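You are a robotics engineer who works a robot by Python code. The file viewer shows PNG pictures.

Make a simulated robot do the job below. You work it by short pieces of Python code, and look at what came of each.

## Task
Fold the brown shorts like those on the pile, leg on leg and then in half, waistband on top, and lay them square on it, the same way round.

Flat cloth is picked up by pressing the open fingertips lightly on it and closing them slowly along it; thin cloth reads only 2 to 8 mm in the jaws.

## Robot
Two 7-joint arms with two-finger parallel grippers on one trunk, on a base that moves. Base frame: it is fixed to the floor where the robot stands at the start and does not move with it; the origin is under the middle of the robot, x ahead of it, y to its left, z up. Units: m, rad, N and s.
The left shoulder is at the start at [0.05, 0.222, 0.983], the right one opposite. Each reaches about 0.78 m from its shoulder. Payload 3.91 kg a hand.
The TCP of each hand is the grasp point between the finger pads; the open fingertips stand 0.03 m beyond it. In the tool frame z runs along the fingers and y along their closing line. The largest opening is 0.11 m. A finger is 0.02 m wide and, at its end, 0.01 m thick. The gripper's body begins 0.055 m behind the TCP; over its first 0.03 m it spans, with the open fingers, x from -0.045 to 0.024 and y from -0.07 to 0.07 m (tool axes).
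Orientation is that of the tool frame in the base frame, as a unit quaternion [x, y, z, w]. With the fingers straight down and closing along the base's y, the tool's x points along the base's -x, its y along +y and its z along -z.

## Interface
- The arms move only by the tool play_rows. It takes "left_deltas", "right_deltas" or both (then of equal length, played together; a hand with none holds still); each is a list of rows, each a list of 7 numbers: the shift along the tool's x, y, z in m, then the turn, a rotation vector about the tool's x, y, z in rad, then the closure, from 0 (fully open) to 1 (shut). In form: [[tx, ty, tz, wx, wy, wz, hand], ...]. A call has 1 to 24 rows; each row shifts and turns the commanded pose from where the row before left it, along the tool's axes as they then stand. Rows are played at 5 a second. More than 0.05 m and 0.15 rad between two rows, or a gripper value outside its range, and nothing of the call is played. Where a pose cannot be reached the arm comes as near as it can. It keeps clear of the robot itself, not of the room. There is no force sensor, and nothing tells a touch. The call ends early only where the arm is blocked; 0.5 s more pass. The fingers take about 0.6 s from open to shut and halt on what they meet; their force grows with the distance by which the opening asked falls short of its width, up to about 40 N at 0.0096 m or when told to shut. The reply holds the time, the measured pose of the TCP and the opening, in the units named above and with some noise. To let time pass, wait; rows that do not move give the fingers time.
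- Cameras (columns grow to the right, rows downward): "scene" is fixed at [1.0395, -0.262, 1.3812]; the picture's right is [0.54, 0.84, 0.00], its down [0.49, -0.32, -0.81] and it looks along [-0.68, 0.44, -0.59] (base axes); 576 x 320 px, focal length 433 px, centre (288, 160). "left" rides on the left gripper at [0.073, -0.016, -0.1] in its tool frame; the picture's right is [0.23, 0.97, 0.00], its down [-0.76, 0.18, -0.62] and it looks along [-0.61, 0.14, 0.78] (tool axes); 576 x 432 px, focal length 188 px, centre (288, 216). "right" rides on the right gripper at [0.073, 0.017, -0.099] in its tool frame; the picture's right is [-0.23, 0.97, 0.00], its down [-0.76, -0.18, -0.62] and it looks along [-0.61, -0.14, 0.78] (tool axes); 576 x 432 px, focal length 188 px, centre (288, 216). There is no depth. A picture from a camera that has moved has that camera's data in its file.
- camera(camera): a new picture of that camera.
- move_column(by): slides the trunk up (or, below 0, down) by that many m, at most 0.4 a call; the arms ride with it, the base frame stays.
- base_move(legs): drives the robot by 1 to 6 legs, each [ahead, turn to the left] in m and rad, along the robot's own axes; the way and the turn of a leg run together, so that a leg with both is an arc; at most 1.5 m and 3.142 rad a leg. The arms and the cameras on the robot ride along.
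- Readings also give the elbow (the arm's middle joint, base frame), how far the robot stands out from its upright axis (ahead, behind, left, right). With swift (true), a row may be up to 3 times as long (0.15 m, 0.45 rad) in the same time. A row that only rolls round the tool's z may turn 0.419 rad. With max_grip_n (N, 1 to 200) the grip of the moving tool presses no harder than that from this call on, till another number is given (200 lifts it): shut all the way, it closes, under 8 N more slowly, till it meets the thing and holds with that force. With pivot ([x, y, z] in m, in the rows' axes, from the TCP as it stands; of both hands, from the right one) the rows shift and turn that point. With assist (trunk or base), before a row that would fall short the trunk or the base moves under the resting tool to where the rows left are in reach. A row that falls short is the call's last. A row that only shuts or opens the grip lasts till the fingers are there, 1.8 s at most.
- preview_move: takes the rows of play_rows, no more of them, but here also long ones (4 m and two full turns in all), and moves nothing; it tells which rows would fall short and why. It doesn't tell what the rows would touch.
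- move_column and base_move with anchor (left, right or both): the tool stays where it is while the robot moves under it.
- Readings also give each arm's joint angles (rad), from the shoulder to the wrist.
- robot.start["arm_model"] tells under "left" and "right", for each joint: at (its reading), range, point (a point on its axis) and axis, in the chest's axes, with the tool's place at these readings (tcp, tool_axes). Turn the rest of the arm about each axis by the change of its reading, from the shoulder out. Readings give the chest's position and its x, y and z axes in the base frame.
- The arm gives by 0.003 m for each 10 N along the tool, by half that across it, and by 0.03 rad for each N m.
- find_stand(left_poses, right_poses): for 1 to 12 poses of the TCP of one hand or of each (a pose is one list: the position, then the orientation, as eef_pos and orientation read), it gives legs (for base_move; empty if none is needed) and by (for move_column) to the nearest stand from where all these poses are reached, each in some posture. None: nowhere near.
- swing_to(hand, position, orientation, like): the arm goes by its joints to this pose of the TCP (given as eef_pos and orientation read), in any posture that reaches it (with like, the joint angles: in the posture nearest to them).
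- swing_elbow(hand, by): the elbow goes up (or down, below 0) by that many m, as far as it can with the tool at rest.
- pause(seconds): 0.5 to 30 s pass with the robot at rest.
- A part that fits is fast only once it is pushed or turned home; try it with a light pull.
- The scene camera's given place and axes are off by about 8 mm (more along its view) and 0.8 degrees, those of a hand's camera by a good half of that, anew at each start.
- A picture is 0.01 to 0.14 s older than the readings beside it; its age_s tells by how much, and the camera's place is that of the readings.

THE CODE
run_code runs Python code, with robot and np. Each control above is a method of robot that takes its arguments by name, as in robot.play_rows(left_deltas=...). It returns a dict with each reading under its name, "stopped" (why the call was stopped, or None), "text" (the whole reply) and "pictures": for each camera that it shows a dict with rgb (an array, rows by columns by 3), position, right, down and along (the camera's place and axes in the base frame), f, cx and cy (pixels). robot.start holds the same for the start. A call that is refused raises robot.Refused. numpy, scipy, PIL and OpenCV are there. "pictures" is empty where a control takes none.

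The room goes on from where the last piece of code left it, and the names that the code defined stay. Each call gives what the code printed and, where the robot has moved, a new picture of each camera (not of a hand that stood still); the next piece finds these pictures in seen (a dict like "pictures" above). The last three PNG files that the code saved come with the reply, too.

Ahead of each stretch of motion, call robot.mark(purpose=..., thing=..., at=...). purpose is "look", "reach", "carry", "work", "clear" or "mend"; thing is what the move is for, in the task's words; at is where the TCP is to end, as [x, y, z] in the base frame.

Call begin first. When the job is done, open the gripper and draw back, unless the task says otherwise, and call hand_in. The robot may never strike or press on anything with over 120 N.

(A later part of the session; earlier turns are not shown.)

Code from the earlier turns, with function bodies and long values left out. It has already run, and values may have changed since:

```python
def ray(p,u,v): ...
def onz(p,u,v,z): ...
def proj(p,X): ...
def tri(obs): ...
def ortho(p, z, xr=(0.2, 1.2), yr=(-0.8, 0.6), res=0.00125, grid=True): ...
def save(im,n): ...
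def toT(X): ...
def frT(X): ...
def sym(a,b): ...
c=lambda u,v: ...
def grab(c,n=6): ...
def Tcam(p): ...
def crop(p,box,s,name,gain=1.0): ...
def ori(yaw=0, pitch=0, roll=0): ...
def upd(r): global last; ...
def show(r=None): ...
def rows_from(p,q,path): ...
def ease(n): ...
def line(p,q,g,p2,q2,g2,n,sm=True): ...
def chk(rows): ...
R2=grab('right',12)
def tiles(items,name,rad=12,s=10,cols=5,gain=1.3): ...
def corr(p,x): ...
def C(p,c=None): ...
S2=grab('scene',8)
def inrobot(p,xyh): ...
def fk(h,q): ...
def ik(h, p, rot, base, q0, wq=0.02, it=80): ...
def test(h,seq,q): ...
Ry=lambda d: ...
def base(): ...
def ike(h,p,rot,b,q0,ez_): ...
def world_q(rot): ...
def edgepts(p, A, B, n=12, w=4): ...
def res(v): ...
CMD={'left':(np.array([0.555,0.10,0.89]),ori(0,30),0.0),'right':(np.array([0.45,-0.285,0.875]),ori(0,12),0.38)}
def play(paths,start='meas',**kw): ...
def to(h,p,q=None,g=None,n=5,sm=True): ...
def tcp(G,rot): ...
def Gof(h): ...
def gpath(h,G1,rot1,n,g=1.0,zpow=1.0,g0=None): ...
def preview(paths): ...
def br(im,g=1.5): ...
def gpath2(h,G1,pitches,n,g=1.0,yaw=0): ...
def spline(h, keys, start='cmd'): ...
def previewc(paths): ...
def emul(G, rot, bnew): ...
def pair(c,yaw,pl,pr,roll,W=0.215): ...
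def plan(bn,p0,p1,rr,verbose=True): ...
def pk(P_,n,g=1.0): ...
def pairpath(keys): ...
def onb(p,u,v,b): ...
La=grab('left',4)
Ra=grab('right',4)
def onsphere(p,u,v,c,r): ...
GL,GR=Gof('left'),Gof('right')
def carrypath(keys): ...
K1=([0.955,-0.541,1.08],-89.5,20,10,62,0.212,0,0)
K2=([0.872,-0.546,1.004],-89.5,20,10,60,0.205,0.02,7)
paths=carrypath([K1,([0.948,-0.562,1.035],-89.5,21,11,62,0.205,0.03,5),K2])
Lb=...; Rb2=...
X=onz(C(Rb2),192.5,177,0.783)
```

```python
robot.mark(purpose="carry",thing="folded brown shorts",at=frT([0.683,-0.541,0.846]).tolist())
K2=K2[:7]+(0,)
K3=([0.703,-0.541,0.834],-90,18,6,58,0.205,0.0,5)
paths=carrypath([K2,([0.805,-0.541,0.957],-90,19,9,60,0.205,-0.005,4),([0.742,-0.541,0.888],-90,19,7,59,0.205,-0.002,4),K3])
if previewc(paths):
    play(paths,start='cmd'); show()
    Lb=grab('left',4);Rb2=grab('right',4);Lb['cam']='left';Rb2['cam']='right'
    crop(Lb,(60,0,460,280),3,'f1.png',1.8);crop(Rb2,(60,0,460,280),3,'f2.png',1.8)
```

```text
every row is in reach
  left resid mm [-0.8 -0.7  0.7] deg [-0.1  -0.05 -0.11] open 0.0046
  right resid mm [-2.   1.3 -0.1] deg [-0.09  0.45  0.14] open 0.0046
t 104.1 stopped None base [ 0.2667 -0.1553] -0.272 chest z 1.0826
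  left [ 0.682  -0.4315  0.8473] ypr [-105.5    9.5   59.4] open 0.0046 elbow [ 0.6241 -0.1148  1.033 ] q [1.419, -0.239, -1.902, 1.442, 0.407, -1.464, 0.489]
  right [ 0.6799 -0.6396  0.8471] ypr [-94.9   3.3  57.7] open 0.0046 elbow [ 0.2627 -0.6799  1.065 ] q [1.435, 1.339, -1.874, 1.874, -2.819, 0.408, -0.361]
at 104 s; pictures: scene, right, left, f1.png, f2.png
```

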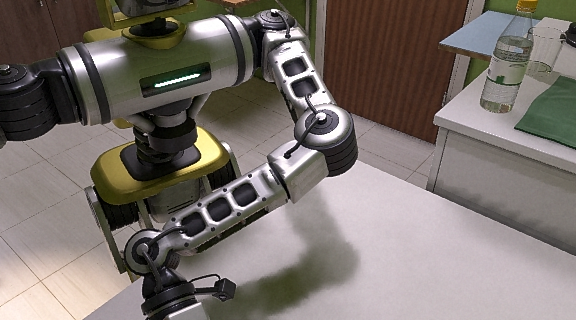

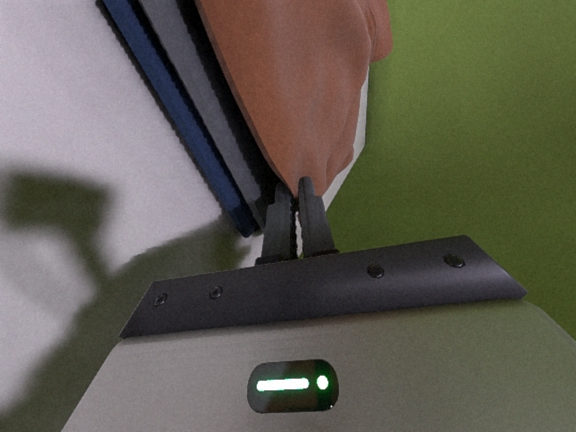

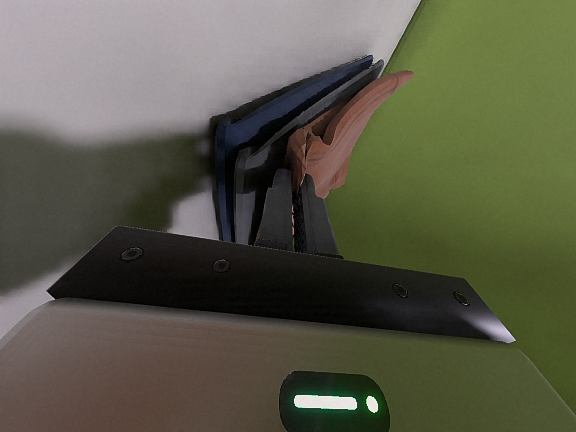

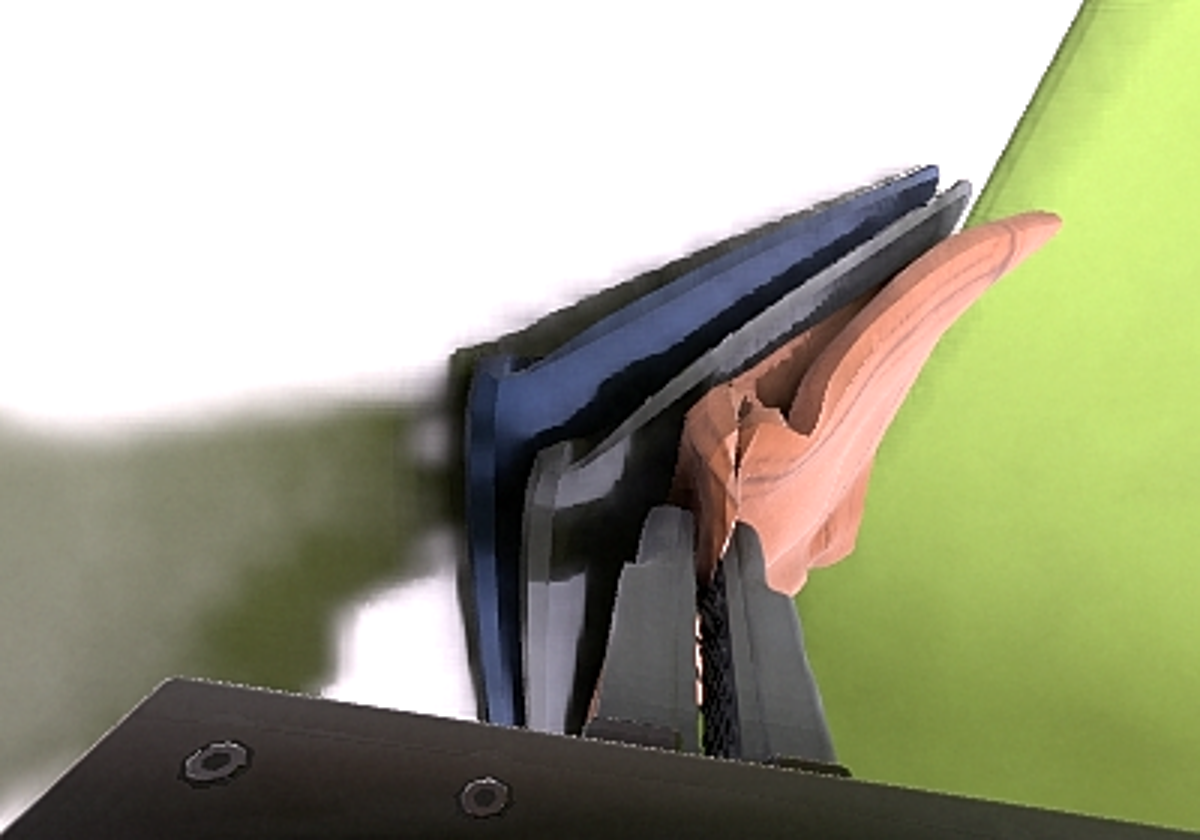

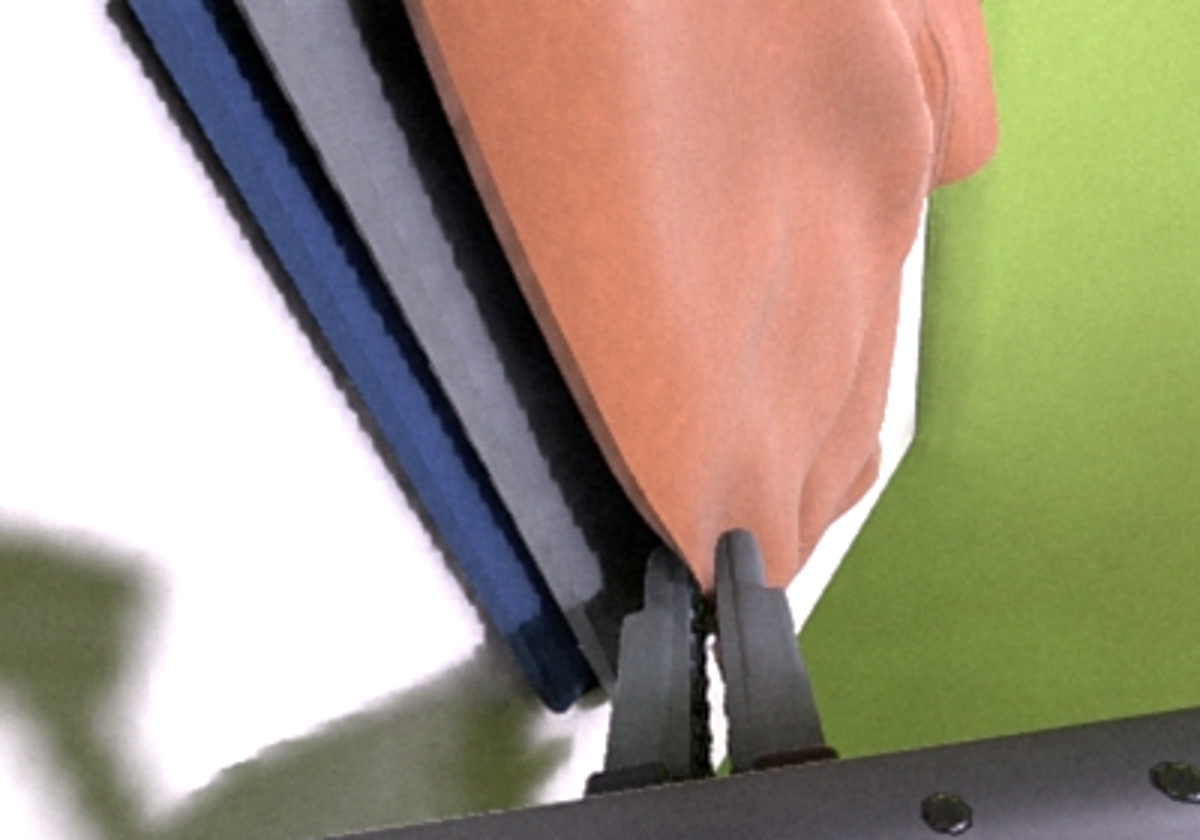

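```python
robot.mark(purpose="clear",thing="folded brown shorts",at=frT([0.63,-0.541,0.96]).tolist())
def pk2(c,yaw,pl,pr,roll,W,g,n):
    P_=pair(c,yaw,pl,pr,roll,W); return {h:(P_[h][0],P_[h][1],g,n) for h in P_}
ks=[pk2([0.695,-0.541,0.831],-90,18,6,57,0.205,1.0,2),
    pk2([0.697,-0.541,0.837],-90,18,6,57,0.205,0.72,3),
    pk2([0.655,-0.541,0.843],-90,18,6,53,0.205,0.68,4),
    pk2([0.635,-0.541,0.875],-88,16,6,45,0.21,0.6,3)]
paths={h:spline(h,[k[h] for k in ks]) for h in ('left','right')}
if previewc(paths):
    play(paths,start='cmd'); show()
    Lb=grab('left',4);Rb2=grab('right',4);Lb['cam']='left';Rb2['cam']='right'
    crop(Lb,(60,0,460,280),3,'f1.png',1.8);crop(Rb2,(60,0,460,280),3,'f2.png',1.8)
```

```text
every row is in reach
  left resid mm [-1.2 -0.1 -0.5] deg [-0.    0.24 -0.02] open 0.0464
  right resid mm [-2.   1.   0.3] deg [0.08 0.34 0.11] open 0.0433
t 107.3 stopped None base [ 0.2667 -0.1553] -0.272 chest z 1.083
  left [ 0.6129 -0.4298  0.8915] ypr [-99.4  11.3  45.9] open 0.0464 elbow [ 0.6168 -0.1282  1.046 ] q [1.445, -0.286, -1.684, 1.557, 0.649, -1.665, 0.468]
  right [ 0.619  -0.6429  0.8929] ypr [-92.1   4.2  44.8] open 0.0433 elbow [ 0.2053 -0.6757  1.08  ] q [1.655, 1.539, -1.854, 2.042, -2.054, 0.679, -1.108]
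at 107 s; pictures: scene, right, left, f1.png, f2.png
```

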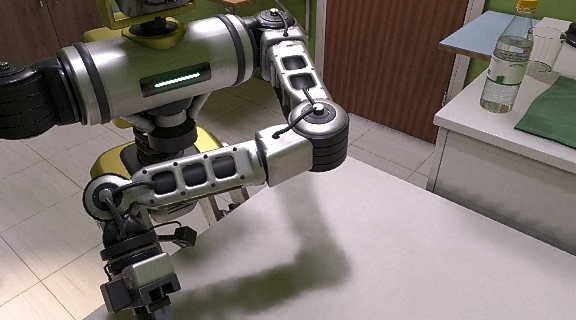

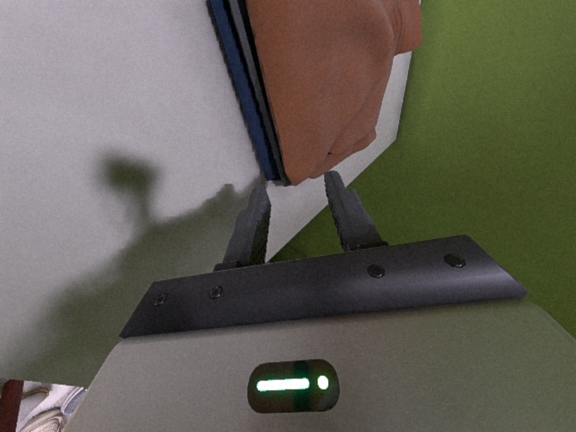

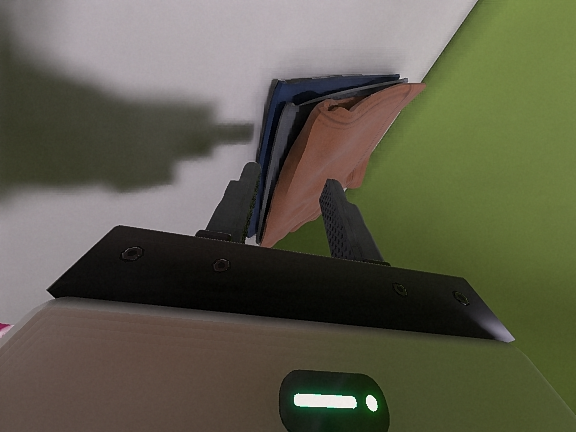

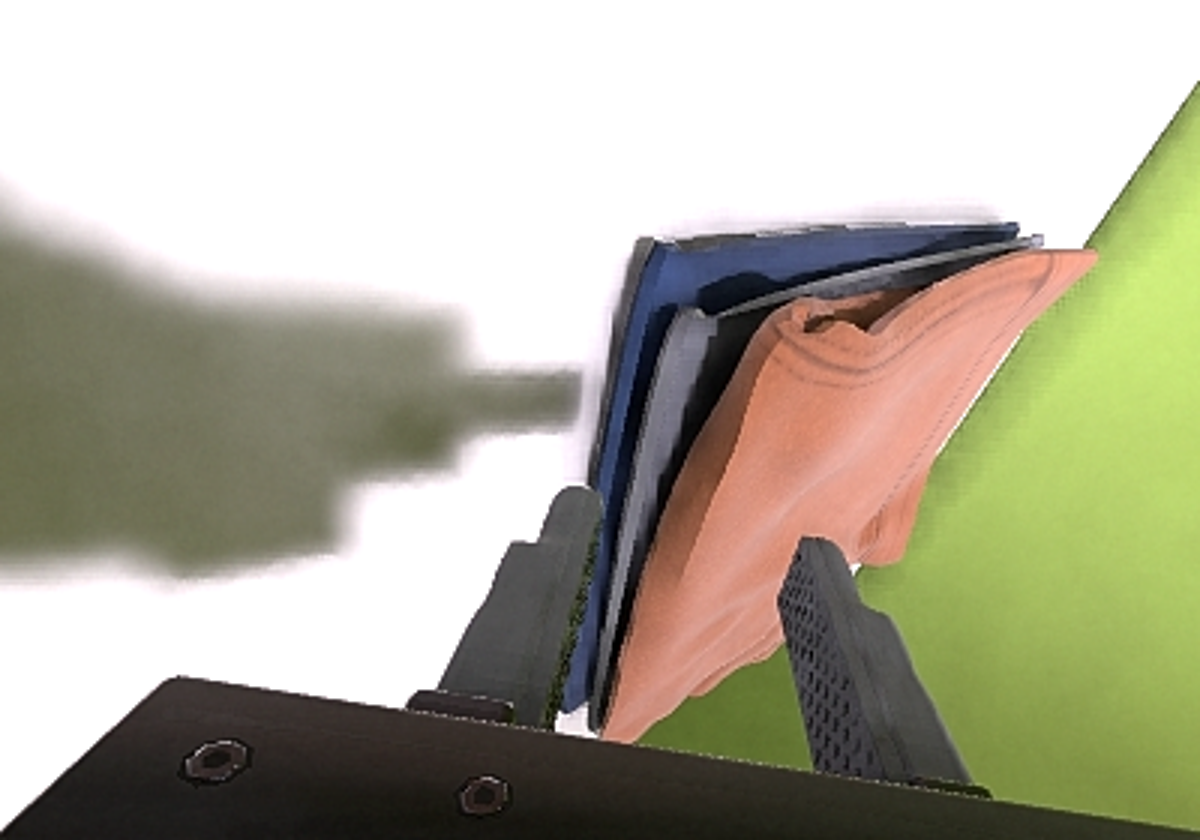

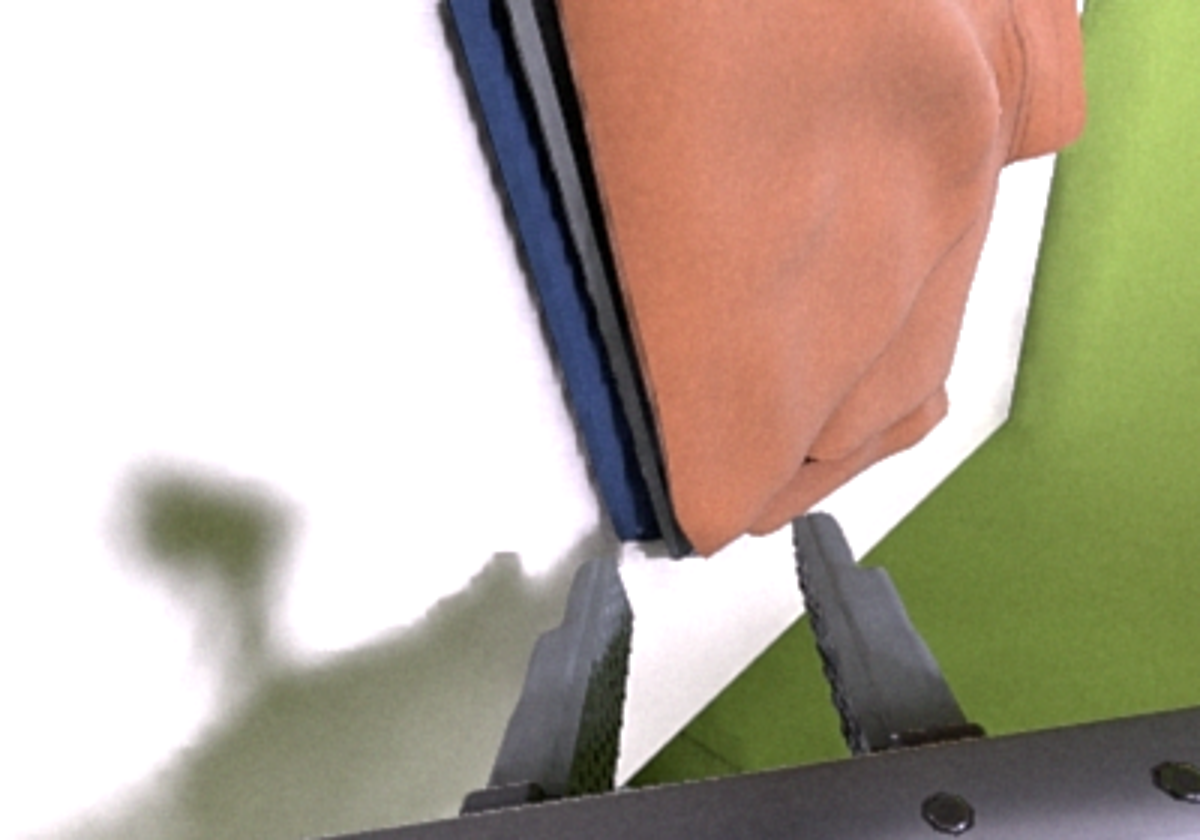

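```python
robot.mark(purpose="clear",thing="folded brown shorts",at=frT([0.71,-0.56,1.04]).tolist())
paths={'left':spline('left',[([0.635,-0.39,0.94],ori(-78,14,25),0.3,4),([0.62,-0.20,1.03],ori(-50,10,0),0.0,7)]),
       'right':spline('right',[([0.66,-0.635,0.94],ori(-66,5,25),0.3,4),([0.72,-0.55,1.02],ori(-18,4,0),0.0,7)])}
for h in paths: print(chk(rows_from(*CMD[h][:2],paths[h])))
if previewc(paths):
    play(paths,start='cmd'); show()
    Lc_=grab('left',8);Rc2=grab('right',10);Lc_['cam']='left';Rc2['cam']='right'
    kw=dict(xr=(0.62,1.02),yr=(-0.78,-0.33),res=0.0007)
    save(br(np.hstack([ortho(C(R2),0.808,**kw),ortho(C(Rc2),0.822,**kw)]),1.4),'o1.png')
    crop(Lc_,(150,60,450,260),4,'f1.png',1.6);crop(Rc2,(150,40,450,260),4,'f2.png',1.6)
```

```text
(np.float64(0.03790121651431071), np.float64(0.11638131934097748))
(np.float64(0.02346589045053384), np.float64(0.13823142159827562))
every row is in reach
  left resid mm [-0.2 -0.6 -0. ] deg [ 0.27  0.04 -0.3 ] open 0.1094
  right resid mm [-1.3  1.5 -0. ] deg [0.04 0.45 0.23] open 0.1094
t 110.0 stopped None base [ 0.2667 -0.1553] -0.274 chest z 1.0827
  left [ 0.617  -0.1972  1.0546] ypr [-50.3   9.8   0.1] open 0.1094 elbow [0.6639 0.0938 1.152 ] q [1.805, 0.489, -1.246, 2.012, 1.81, -1.768, 0.974]
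  right [ 0.7171 -0.548   1.0449] ypr [-17.8   3.6  -0.1] open 0.1094 elbow [ 0.4292 -0.6061  1.179 ] q [1.991, 0.668, -1.765, 1.237, -1.321, 1.695, -2.548]
at 110 s; pictures: scene, right, left, o1.png, f1.png, f2.png
```

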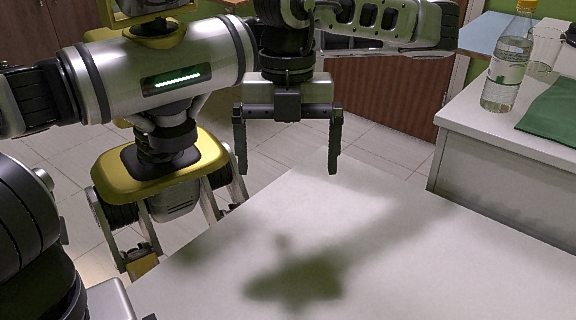

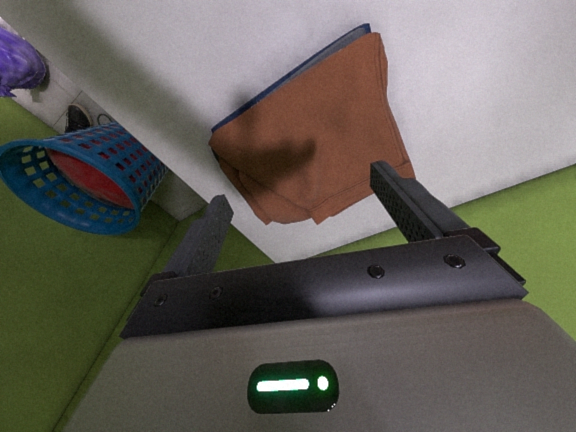

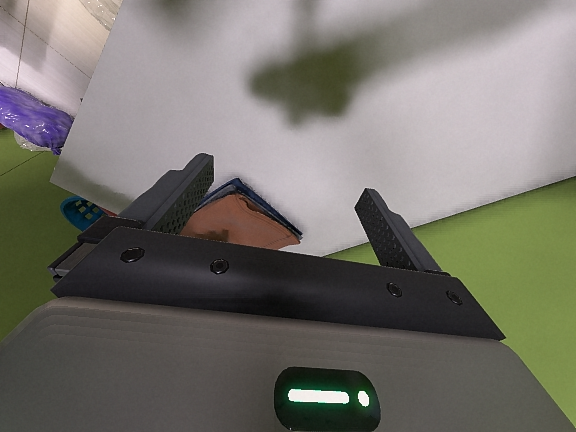

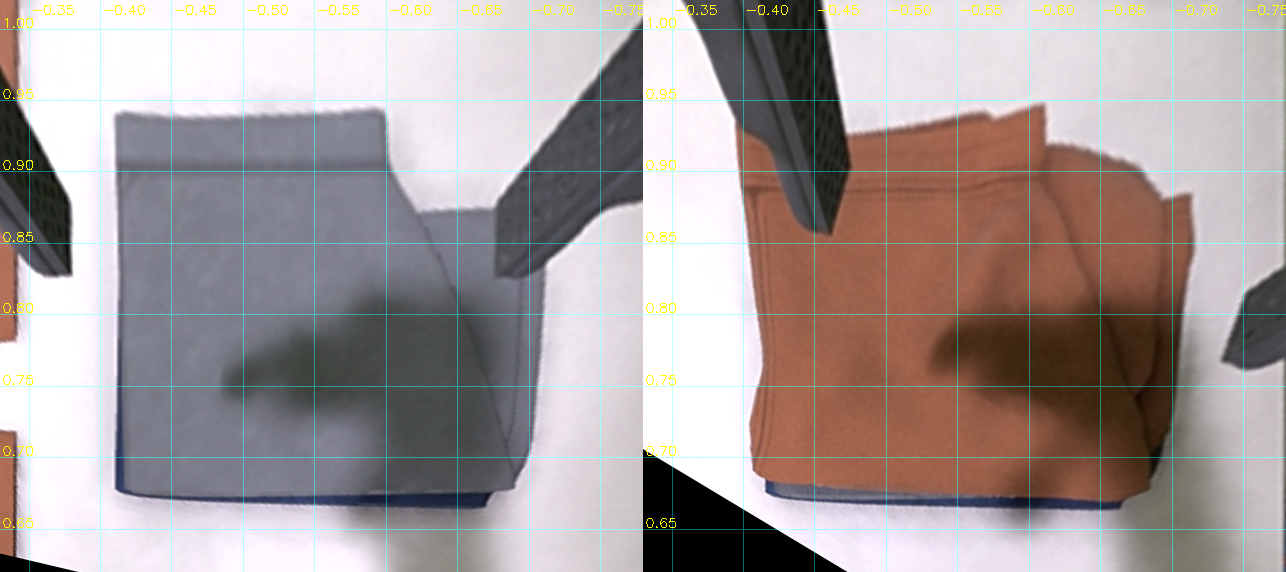

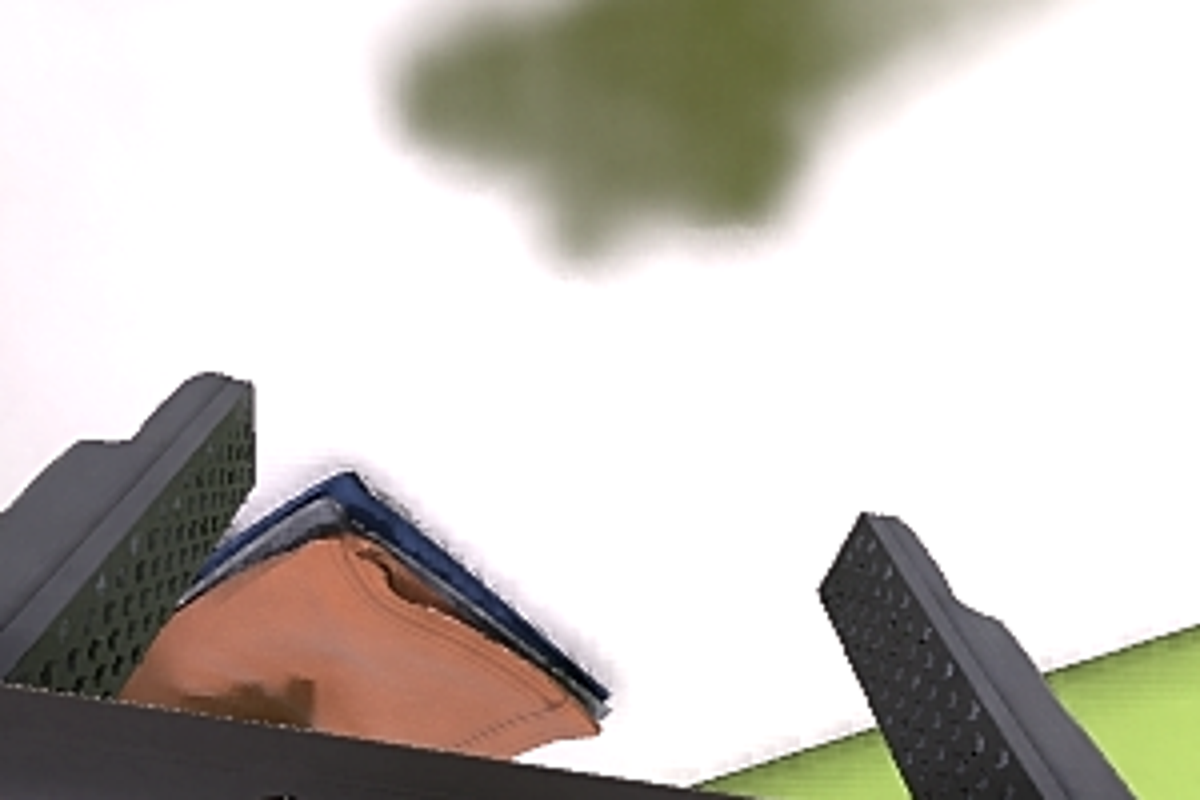

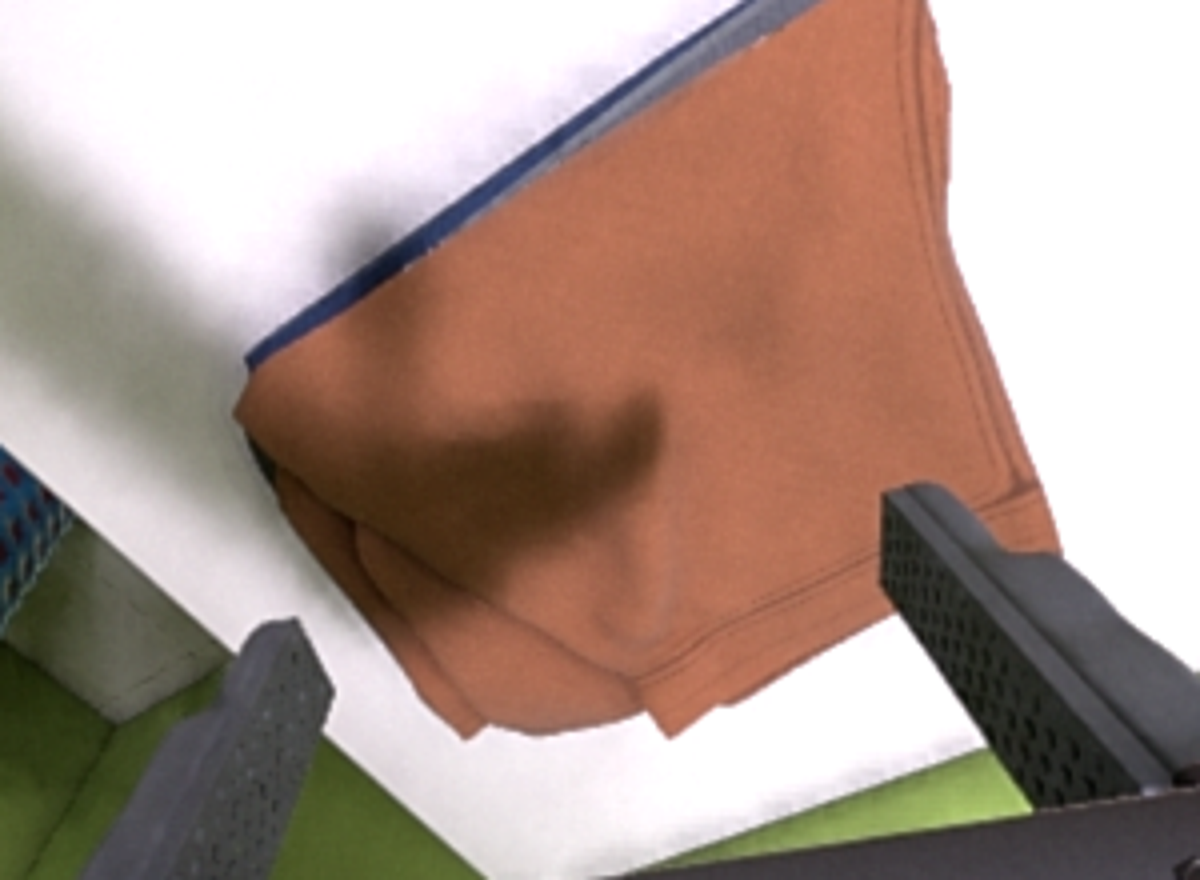

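```python
print('waist fold corner',tri([(C(Lb),60+1097/3,252/3),(C(Lc_),150+598/4,60+735/4)]))
print('waist outer corner',tri([(C(Rb2),60+1085/3,135/3),(C(Rc2),150+670/4,40+740/4),(C(Lb),60+900/3,562/3)]))
print('fold outer corner',tri([(C(Rb2),60+707/3,557/3),(C(Rc2),150+233/4,40+412/4)]))
print('fold inner corner',tri([(C(Lb),60+785/3,305/3),(C(Lc_),150+342/4,60+535/4),(C(Rc2),379,33)]))
print('hem outer',tri([(C(Rb2),60+945/3,412/3),(C(Rc2),150+466/4,40+741/4)]))
print('gray far-left',tri([(C(Lb),60+1043/3,237/3),(C(Lc_),150+610/4,60+712/4)]))
print('blue near-right',onz(C(Rc2),150+245/4,40+358/4,0.789),'blue near-left',onz(C(Rc2),369,23,0.7895))
crop(Rc2,(200,130,340,240),9,'f2.png',1.9)
Sz=grab('scene',4); crop(Sz,(420,0,576,180),4,'d1.png'); crop(S2,(420,0,576,180),4,'d2.png')
```

```text
waist fold corner (array([ 0.916 , -0.3966,  0.8439]), [[0.0, 1.1], [0.3, -0.4]])
waist outer corner (array([ 0.9167, -0.5985,  0.8562]), [[1.2, -0.6], [0.9, 0.4], [-1.5, 0.3]])
fold outer corner (array([ 0.6766, -0.6788,  0.8289]), [[0.2, 0.8], [0.5, -0.1]])
fold inner corner (array([ 0.6903, -0.4075,  0.8329]), [[-3.8, 5.8], [0.7, -0.5], [3.5, -0.4]])
hem outer (array([ 0.8864, -0.7127,  0.8198]), [[0.1, 0.9], [0.5, -0.3]])
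gray far-left (array([ 0.9415, -0.404 ,  0.8081]), [[-0.0, -0.1], [-0.0, 0.1]])
blue near-right [ 0.6666 -0.679   0.789 ] blue near-left [ 0.6787 -0.4056  0.7895]
at 110 s; pictures: f2.png, d1.png, d2.png
```

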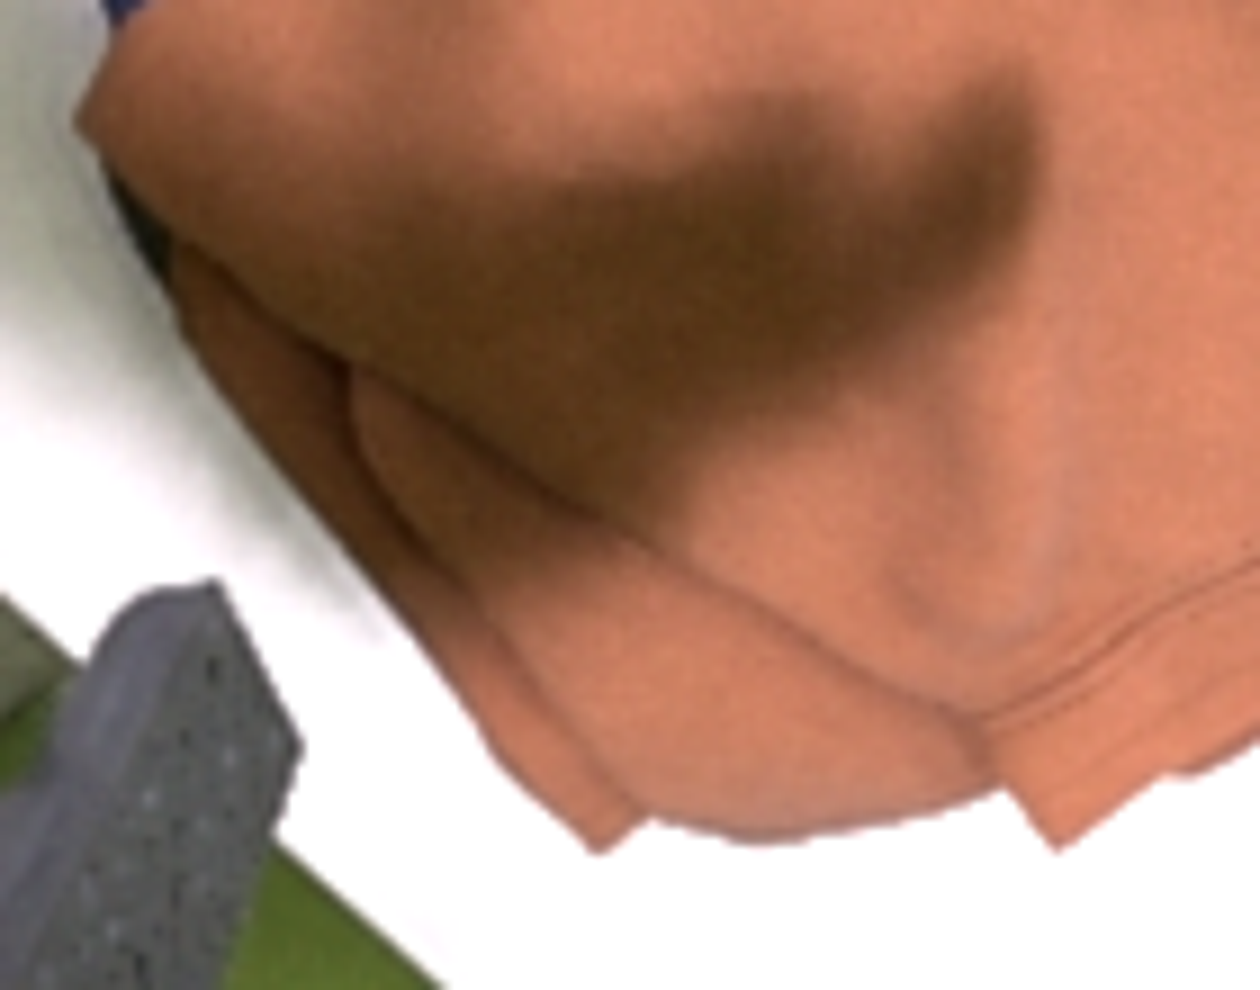

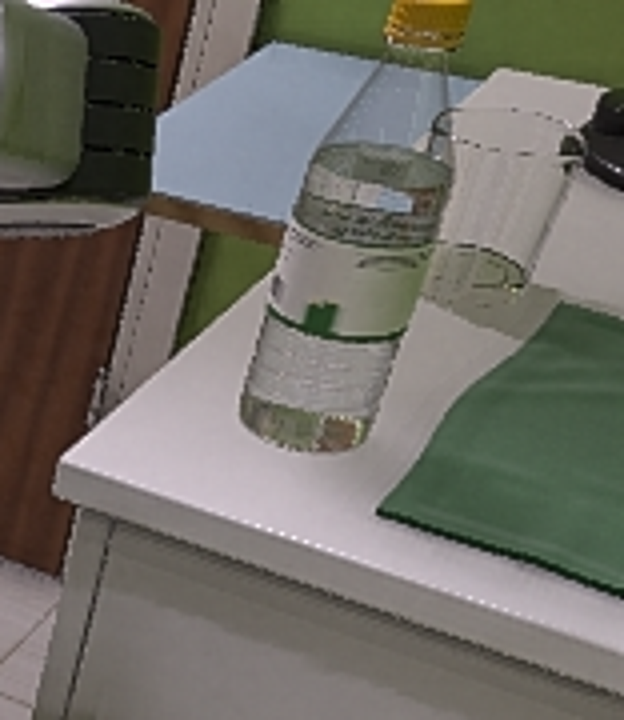

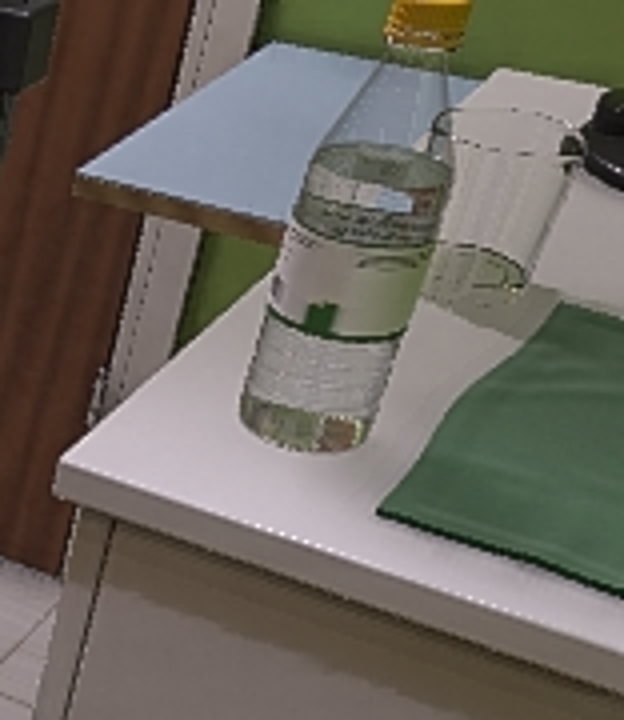

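```python
o_=ori(-6,32)
paths={'right':spline('right',[([0.84,-0.52,0.96],ori(-10,22),0.0,5),([0.903,-0.508,0.885],o_,0.0,4),([0.909,-0.508,0.8345],o_,0.0,5),([0.909,-0.508,0.834],o_,0.0,2)])}
print(chk(rows_from(*CMD['right'][:2],paths['right'])))
if previewc(paths):
    robot.mark(purpose="work",thing="waistband of the folded brown shorts: pat flat",at=frT(paths['right'][-1][0]).tolist())
    play(paths,start='cmd'); show()
    Rp=grab('right',3); crop(Rp,(130,60,480,260),3,'f2.png',1.8)
```

```text
(np.float64(0.028870859201851812), np.float64(0.0687112504442343))
every row is in reach
  right resid mm [-2.6  1.8 -0.9] deg [0.16 0.38 0.06] open 0.1094
t 113.3 stopped None base [ 0.2667 -0.1553] -0.272 chest z 1.0827
  left [ 0.6174 -0.1973  1.0545] ypr [-50.2   9.9   0.1] open 0.1094 elbow [0.6639 0.0938 1.152 ] q [1.805, 0.489, -1.246, 2.012, 1.808, -1.768, 0.974]
  right [ 0.8932 -0.5048  0.8543] ypr [-6.  31.6  0.1] open 0.1094 elbow [ 0.5129 -0.5358  1.067 ] q [1.531, 0.333, -1.775, 0.827, -1.665, 0.867, -2.728]
at 113 s; pictures: scene, right, f2.png
```

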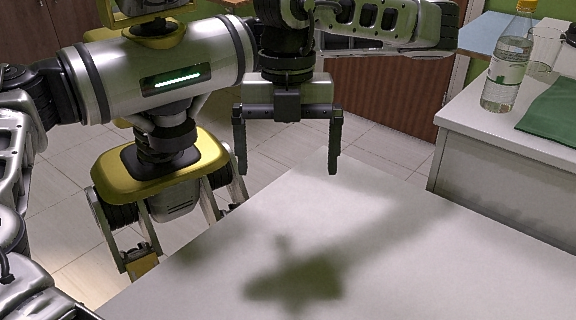

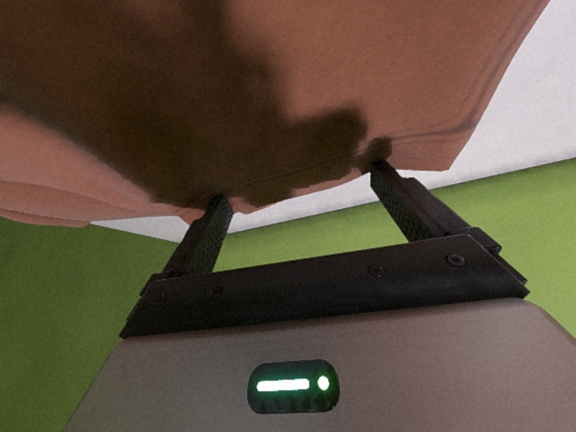

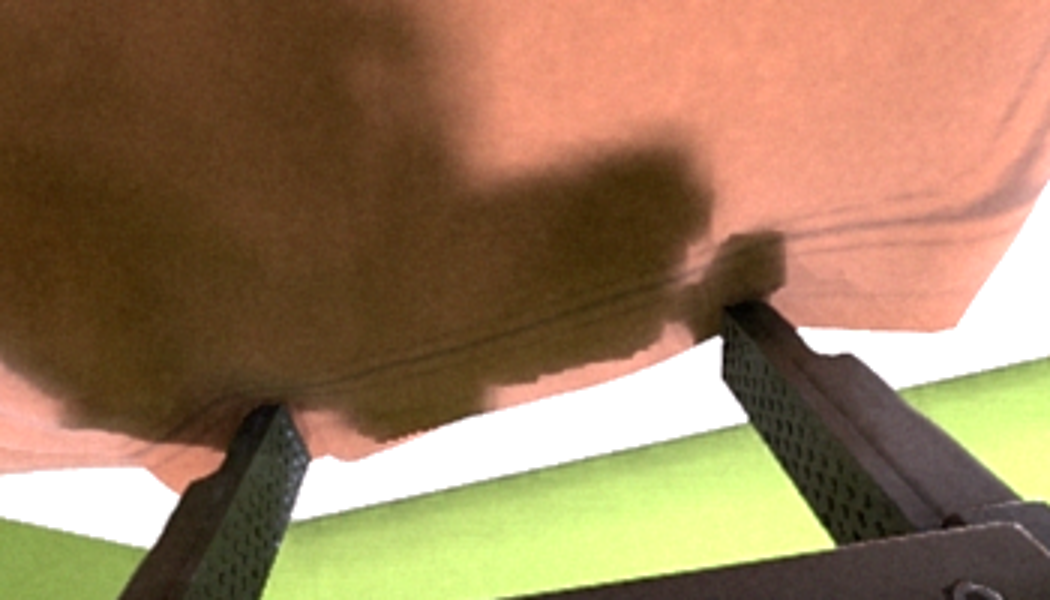

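```python
robot.mark(purpose="clear",thing="folded brown shorts",at=frT([0.70,-0.53,1.05]).tolist())
paths={'right':spline('right',[([0.903,-0.508,0.885],o_,0.0,3),([0.83,-0.515,0.97],ori(-8,20),0.0,4),([0.70,-0.53,1.03],ori(-10,5),0.0,5)])}
if previewc(paths):
    play(paths,start='cmd'); show()
    Rf=grab('right',10);Rf['cam']='right';Lf=grab('left',8);Lf['cam']='left'
    save(br(np.hstack([ortho(C(R2),0.808,**kw),ortho(C(Rf),0.826,**kw)]),1.4),'o1.png')
    crop(Rf,(170,30,430,240),5,'f2.png',1.6);crop(Lf,(170,160,330,260),7,'f1.png',1.5)
```

```text
every row is in reach
  right resid mm [-1.6  1.3  0.4] deg [-0.11  0.44  0.26] open 0.1094
t 116.3 stopped None base [ 0.2667 -0.1553] -0.272 chest z 1.083
  left [ 0.6176 -0.1973  1.0545] ypr [-50.2   9.9   0.1] open 0.1094 elbow [0.6639 0.0938 1.152 ] q [1.805, 0.49, -1.246, 2.012, 1.808, -1.768, 0.974]
  right [ 0.6963 -0.5283  1.0553] ypr [-9.7  4.6 -0.2] open 0.1094 elbow [ 0.4138 -0.6149  1.184 ] q [2.03, 0.724, -1.749, 1.391, -1.302, 1.693, -2.587]
at 116 s; pictures: scene, right, o1.png, f2.png, f1.png
```

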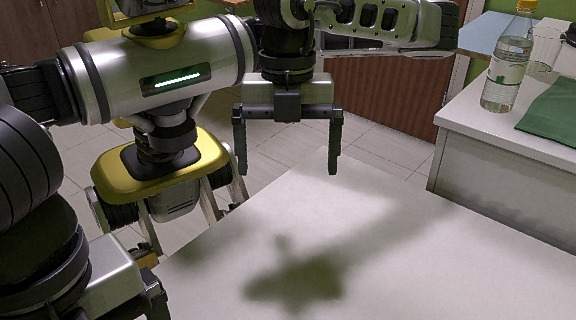

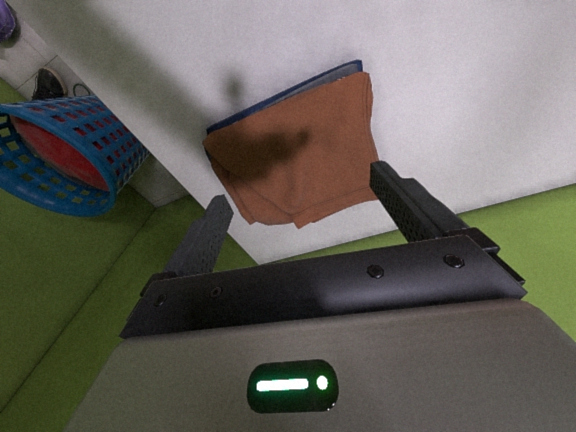

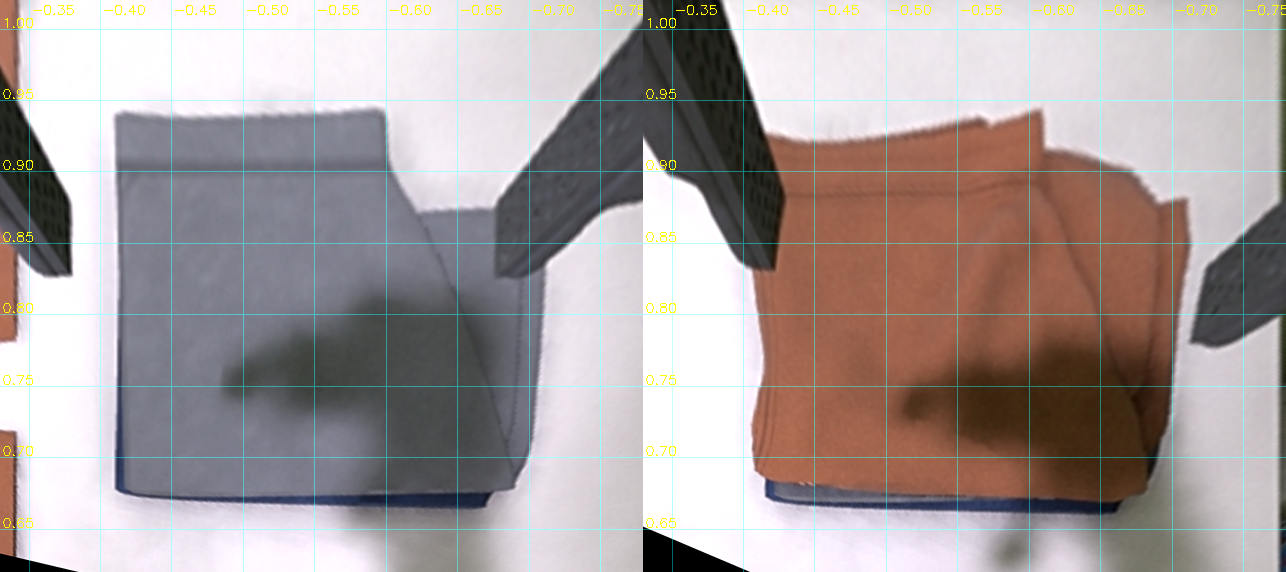

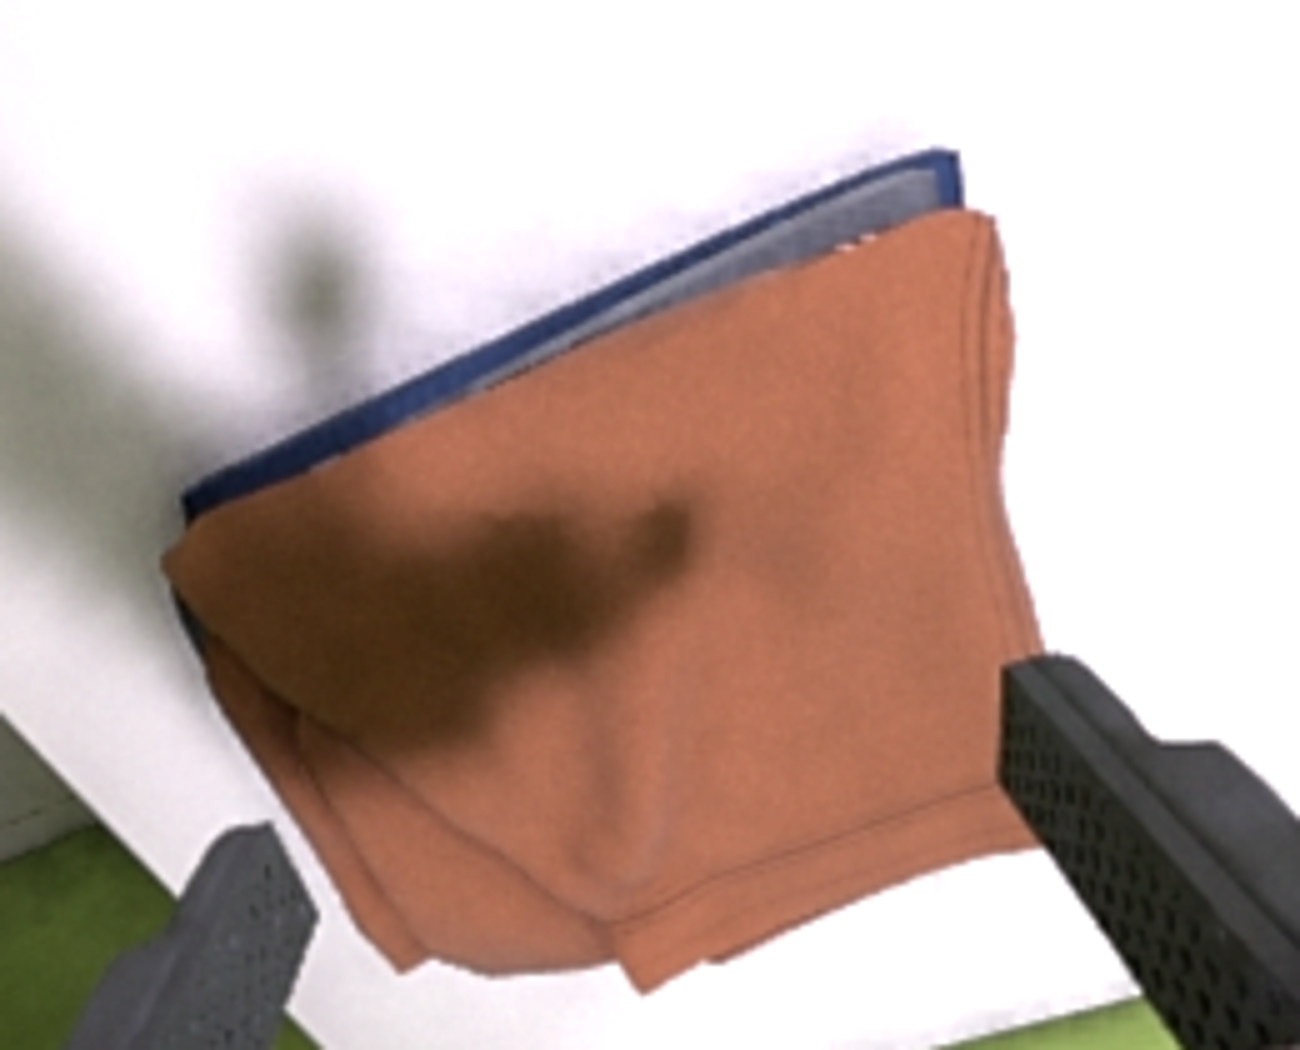

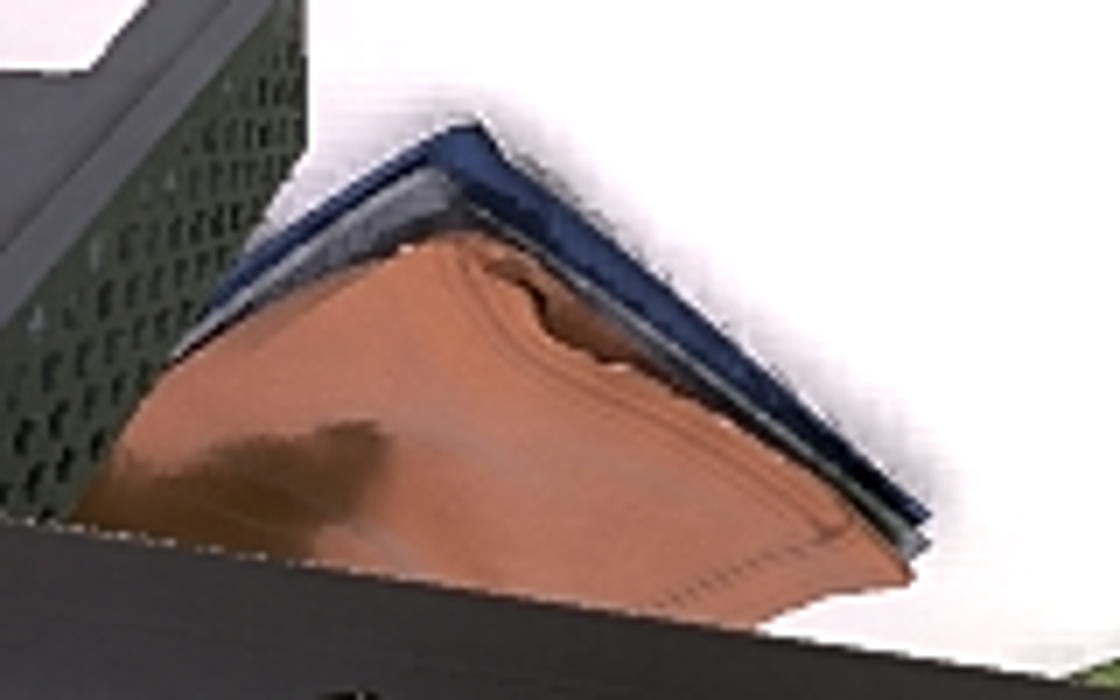

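Request:
hand_in()

```text
Handed in.
```

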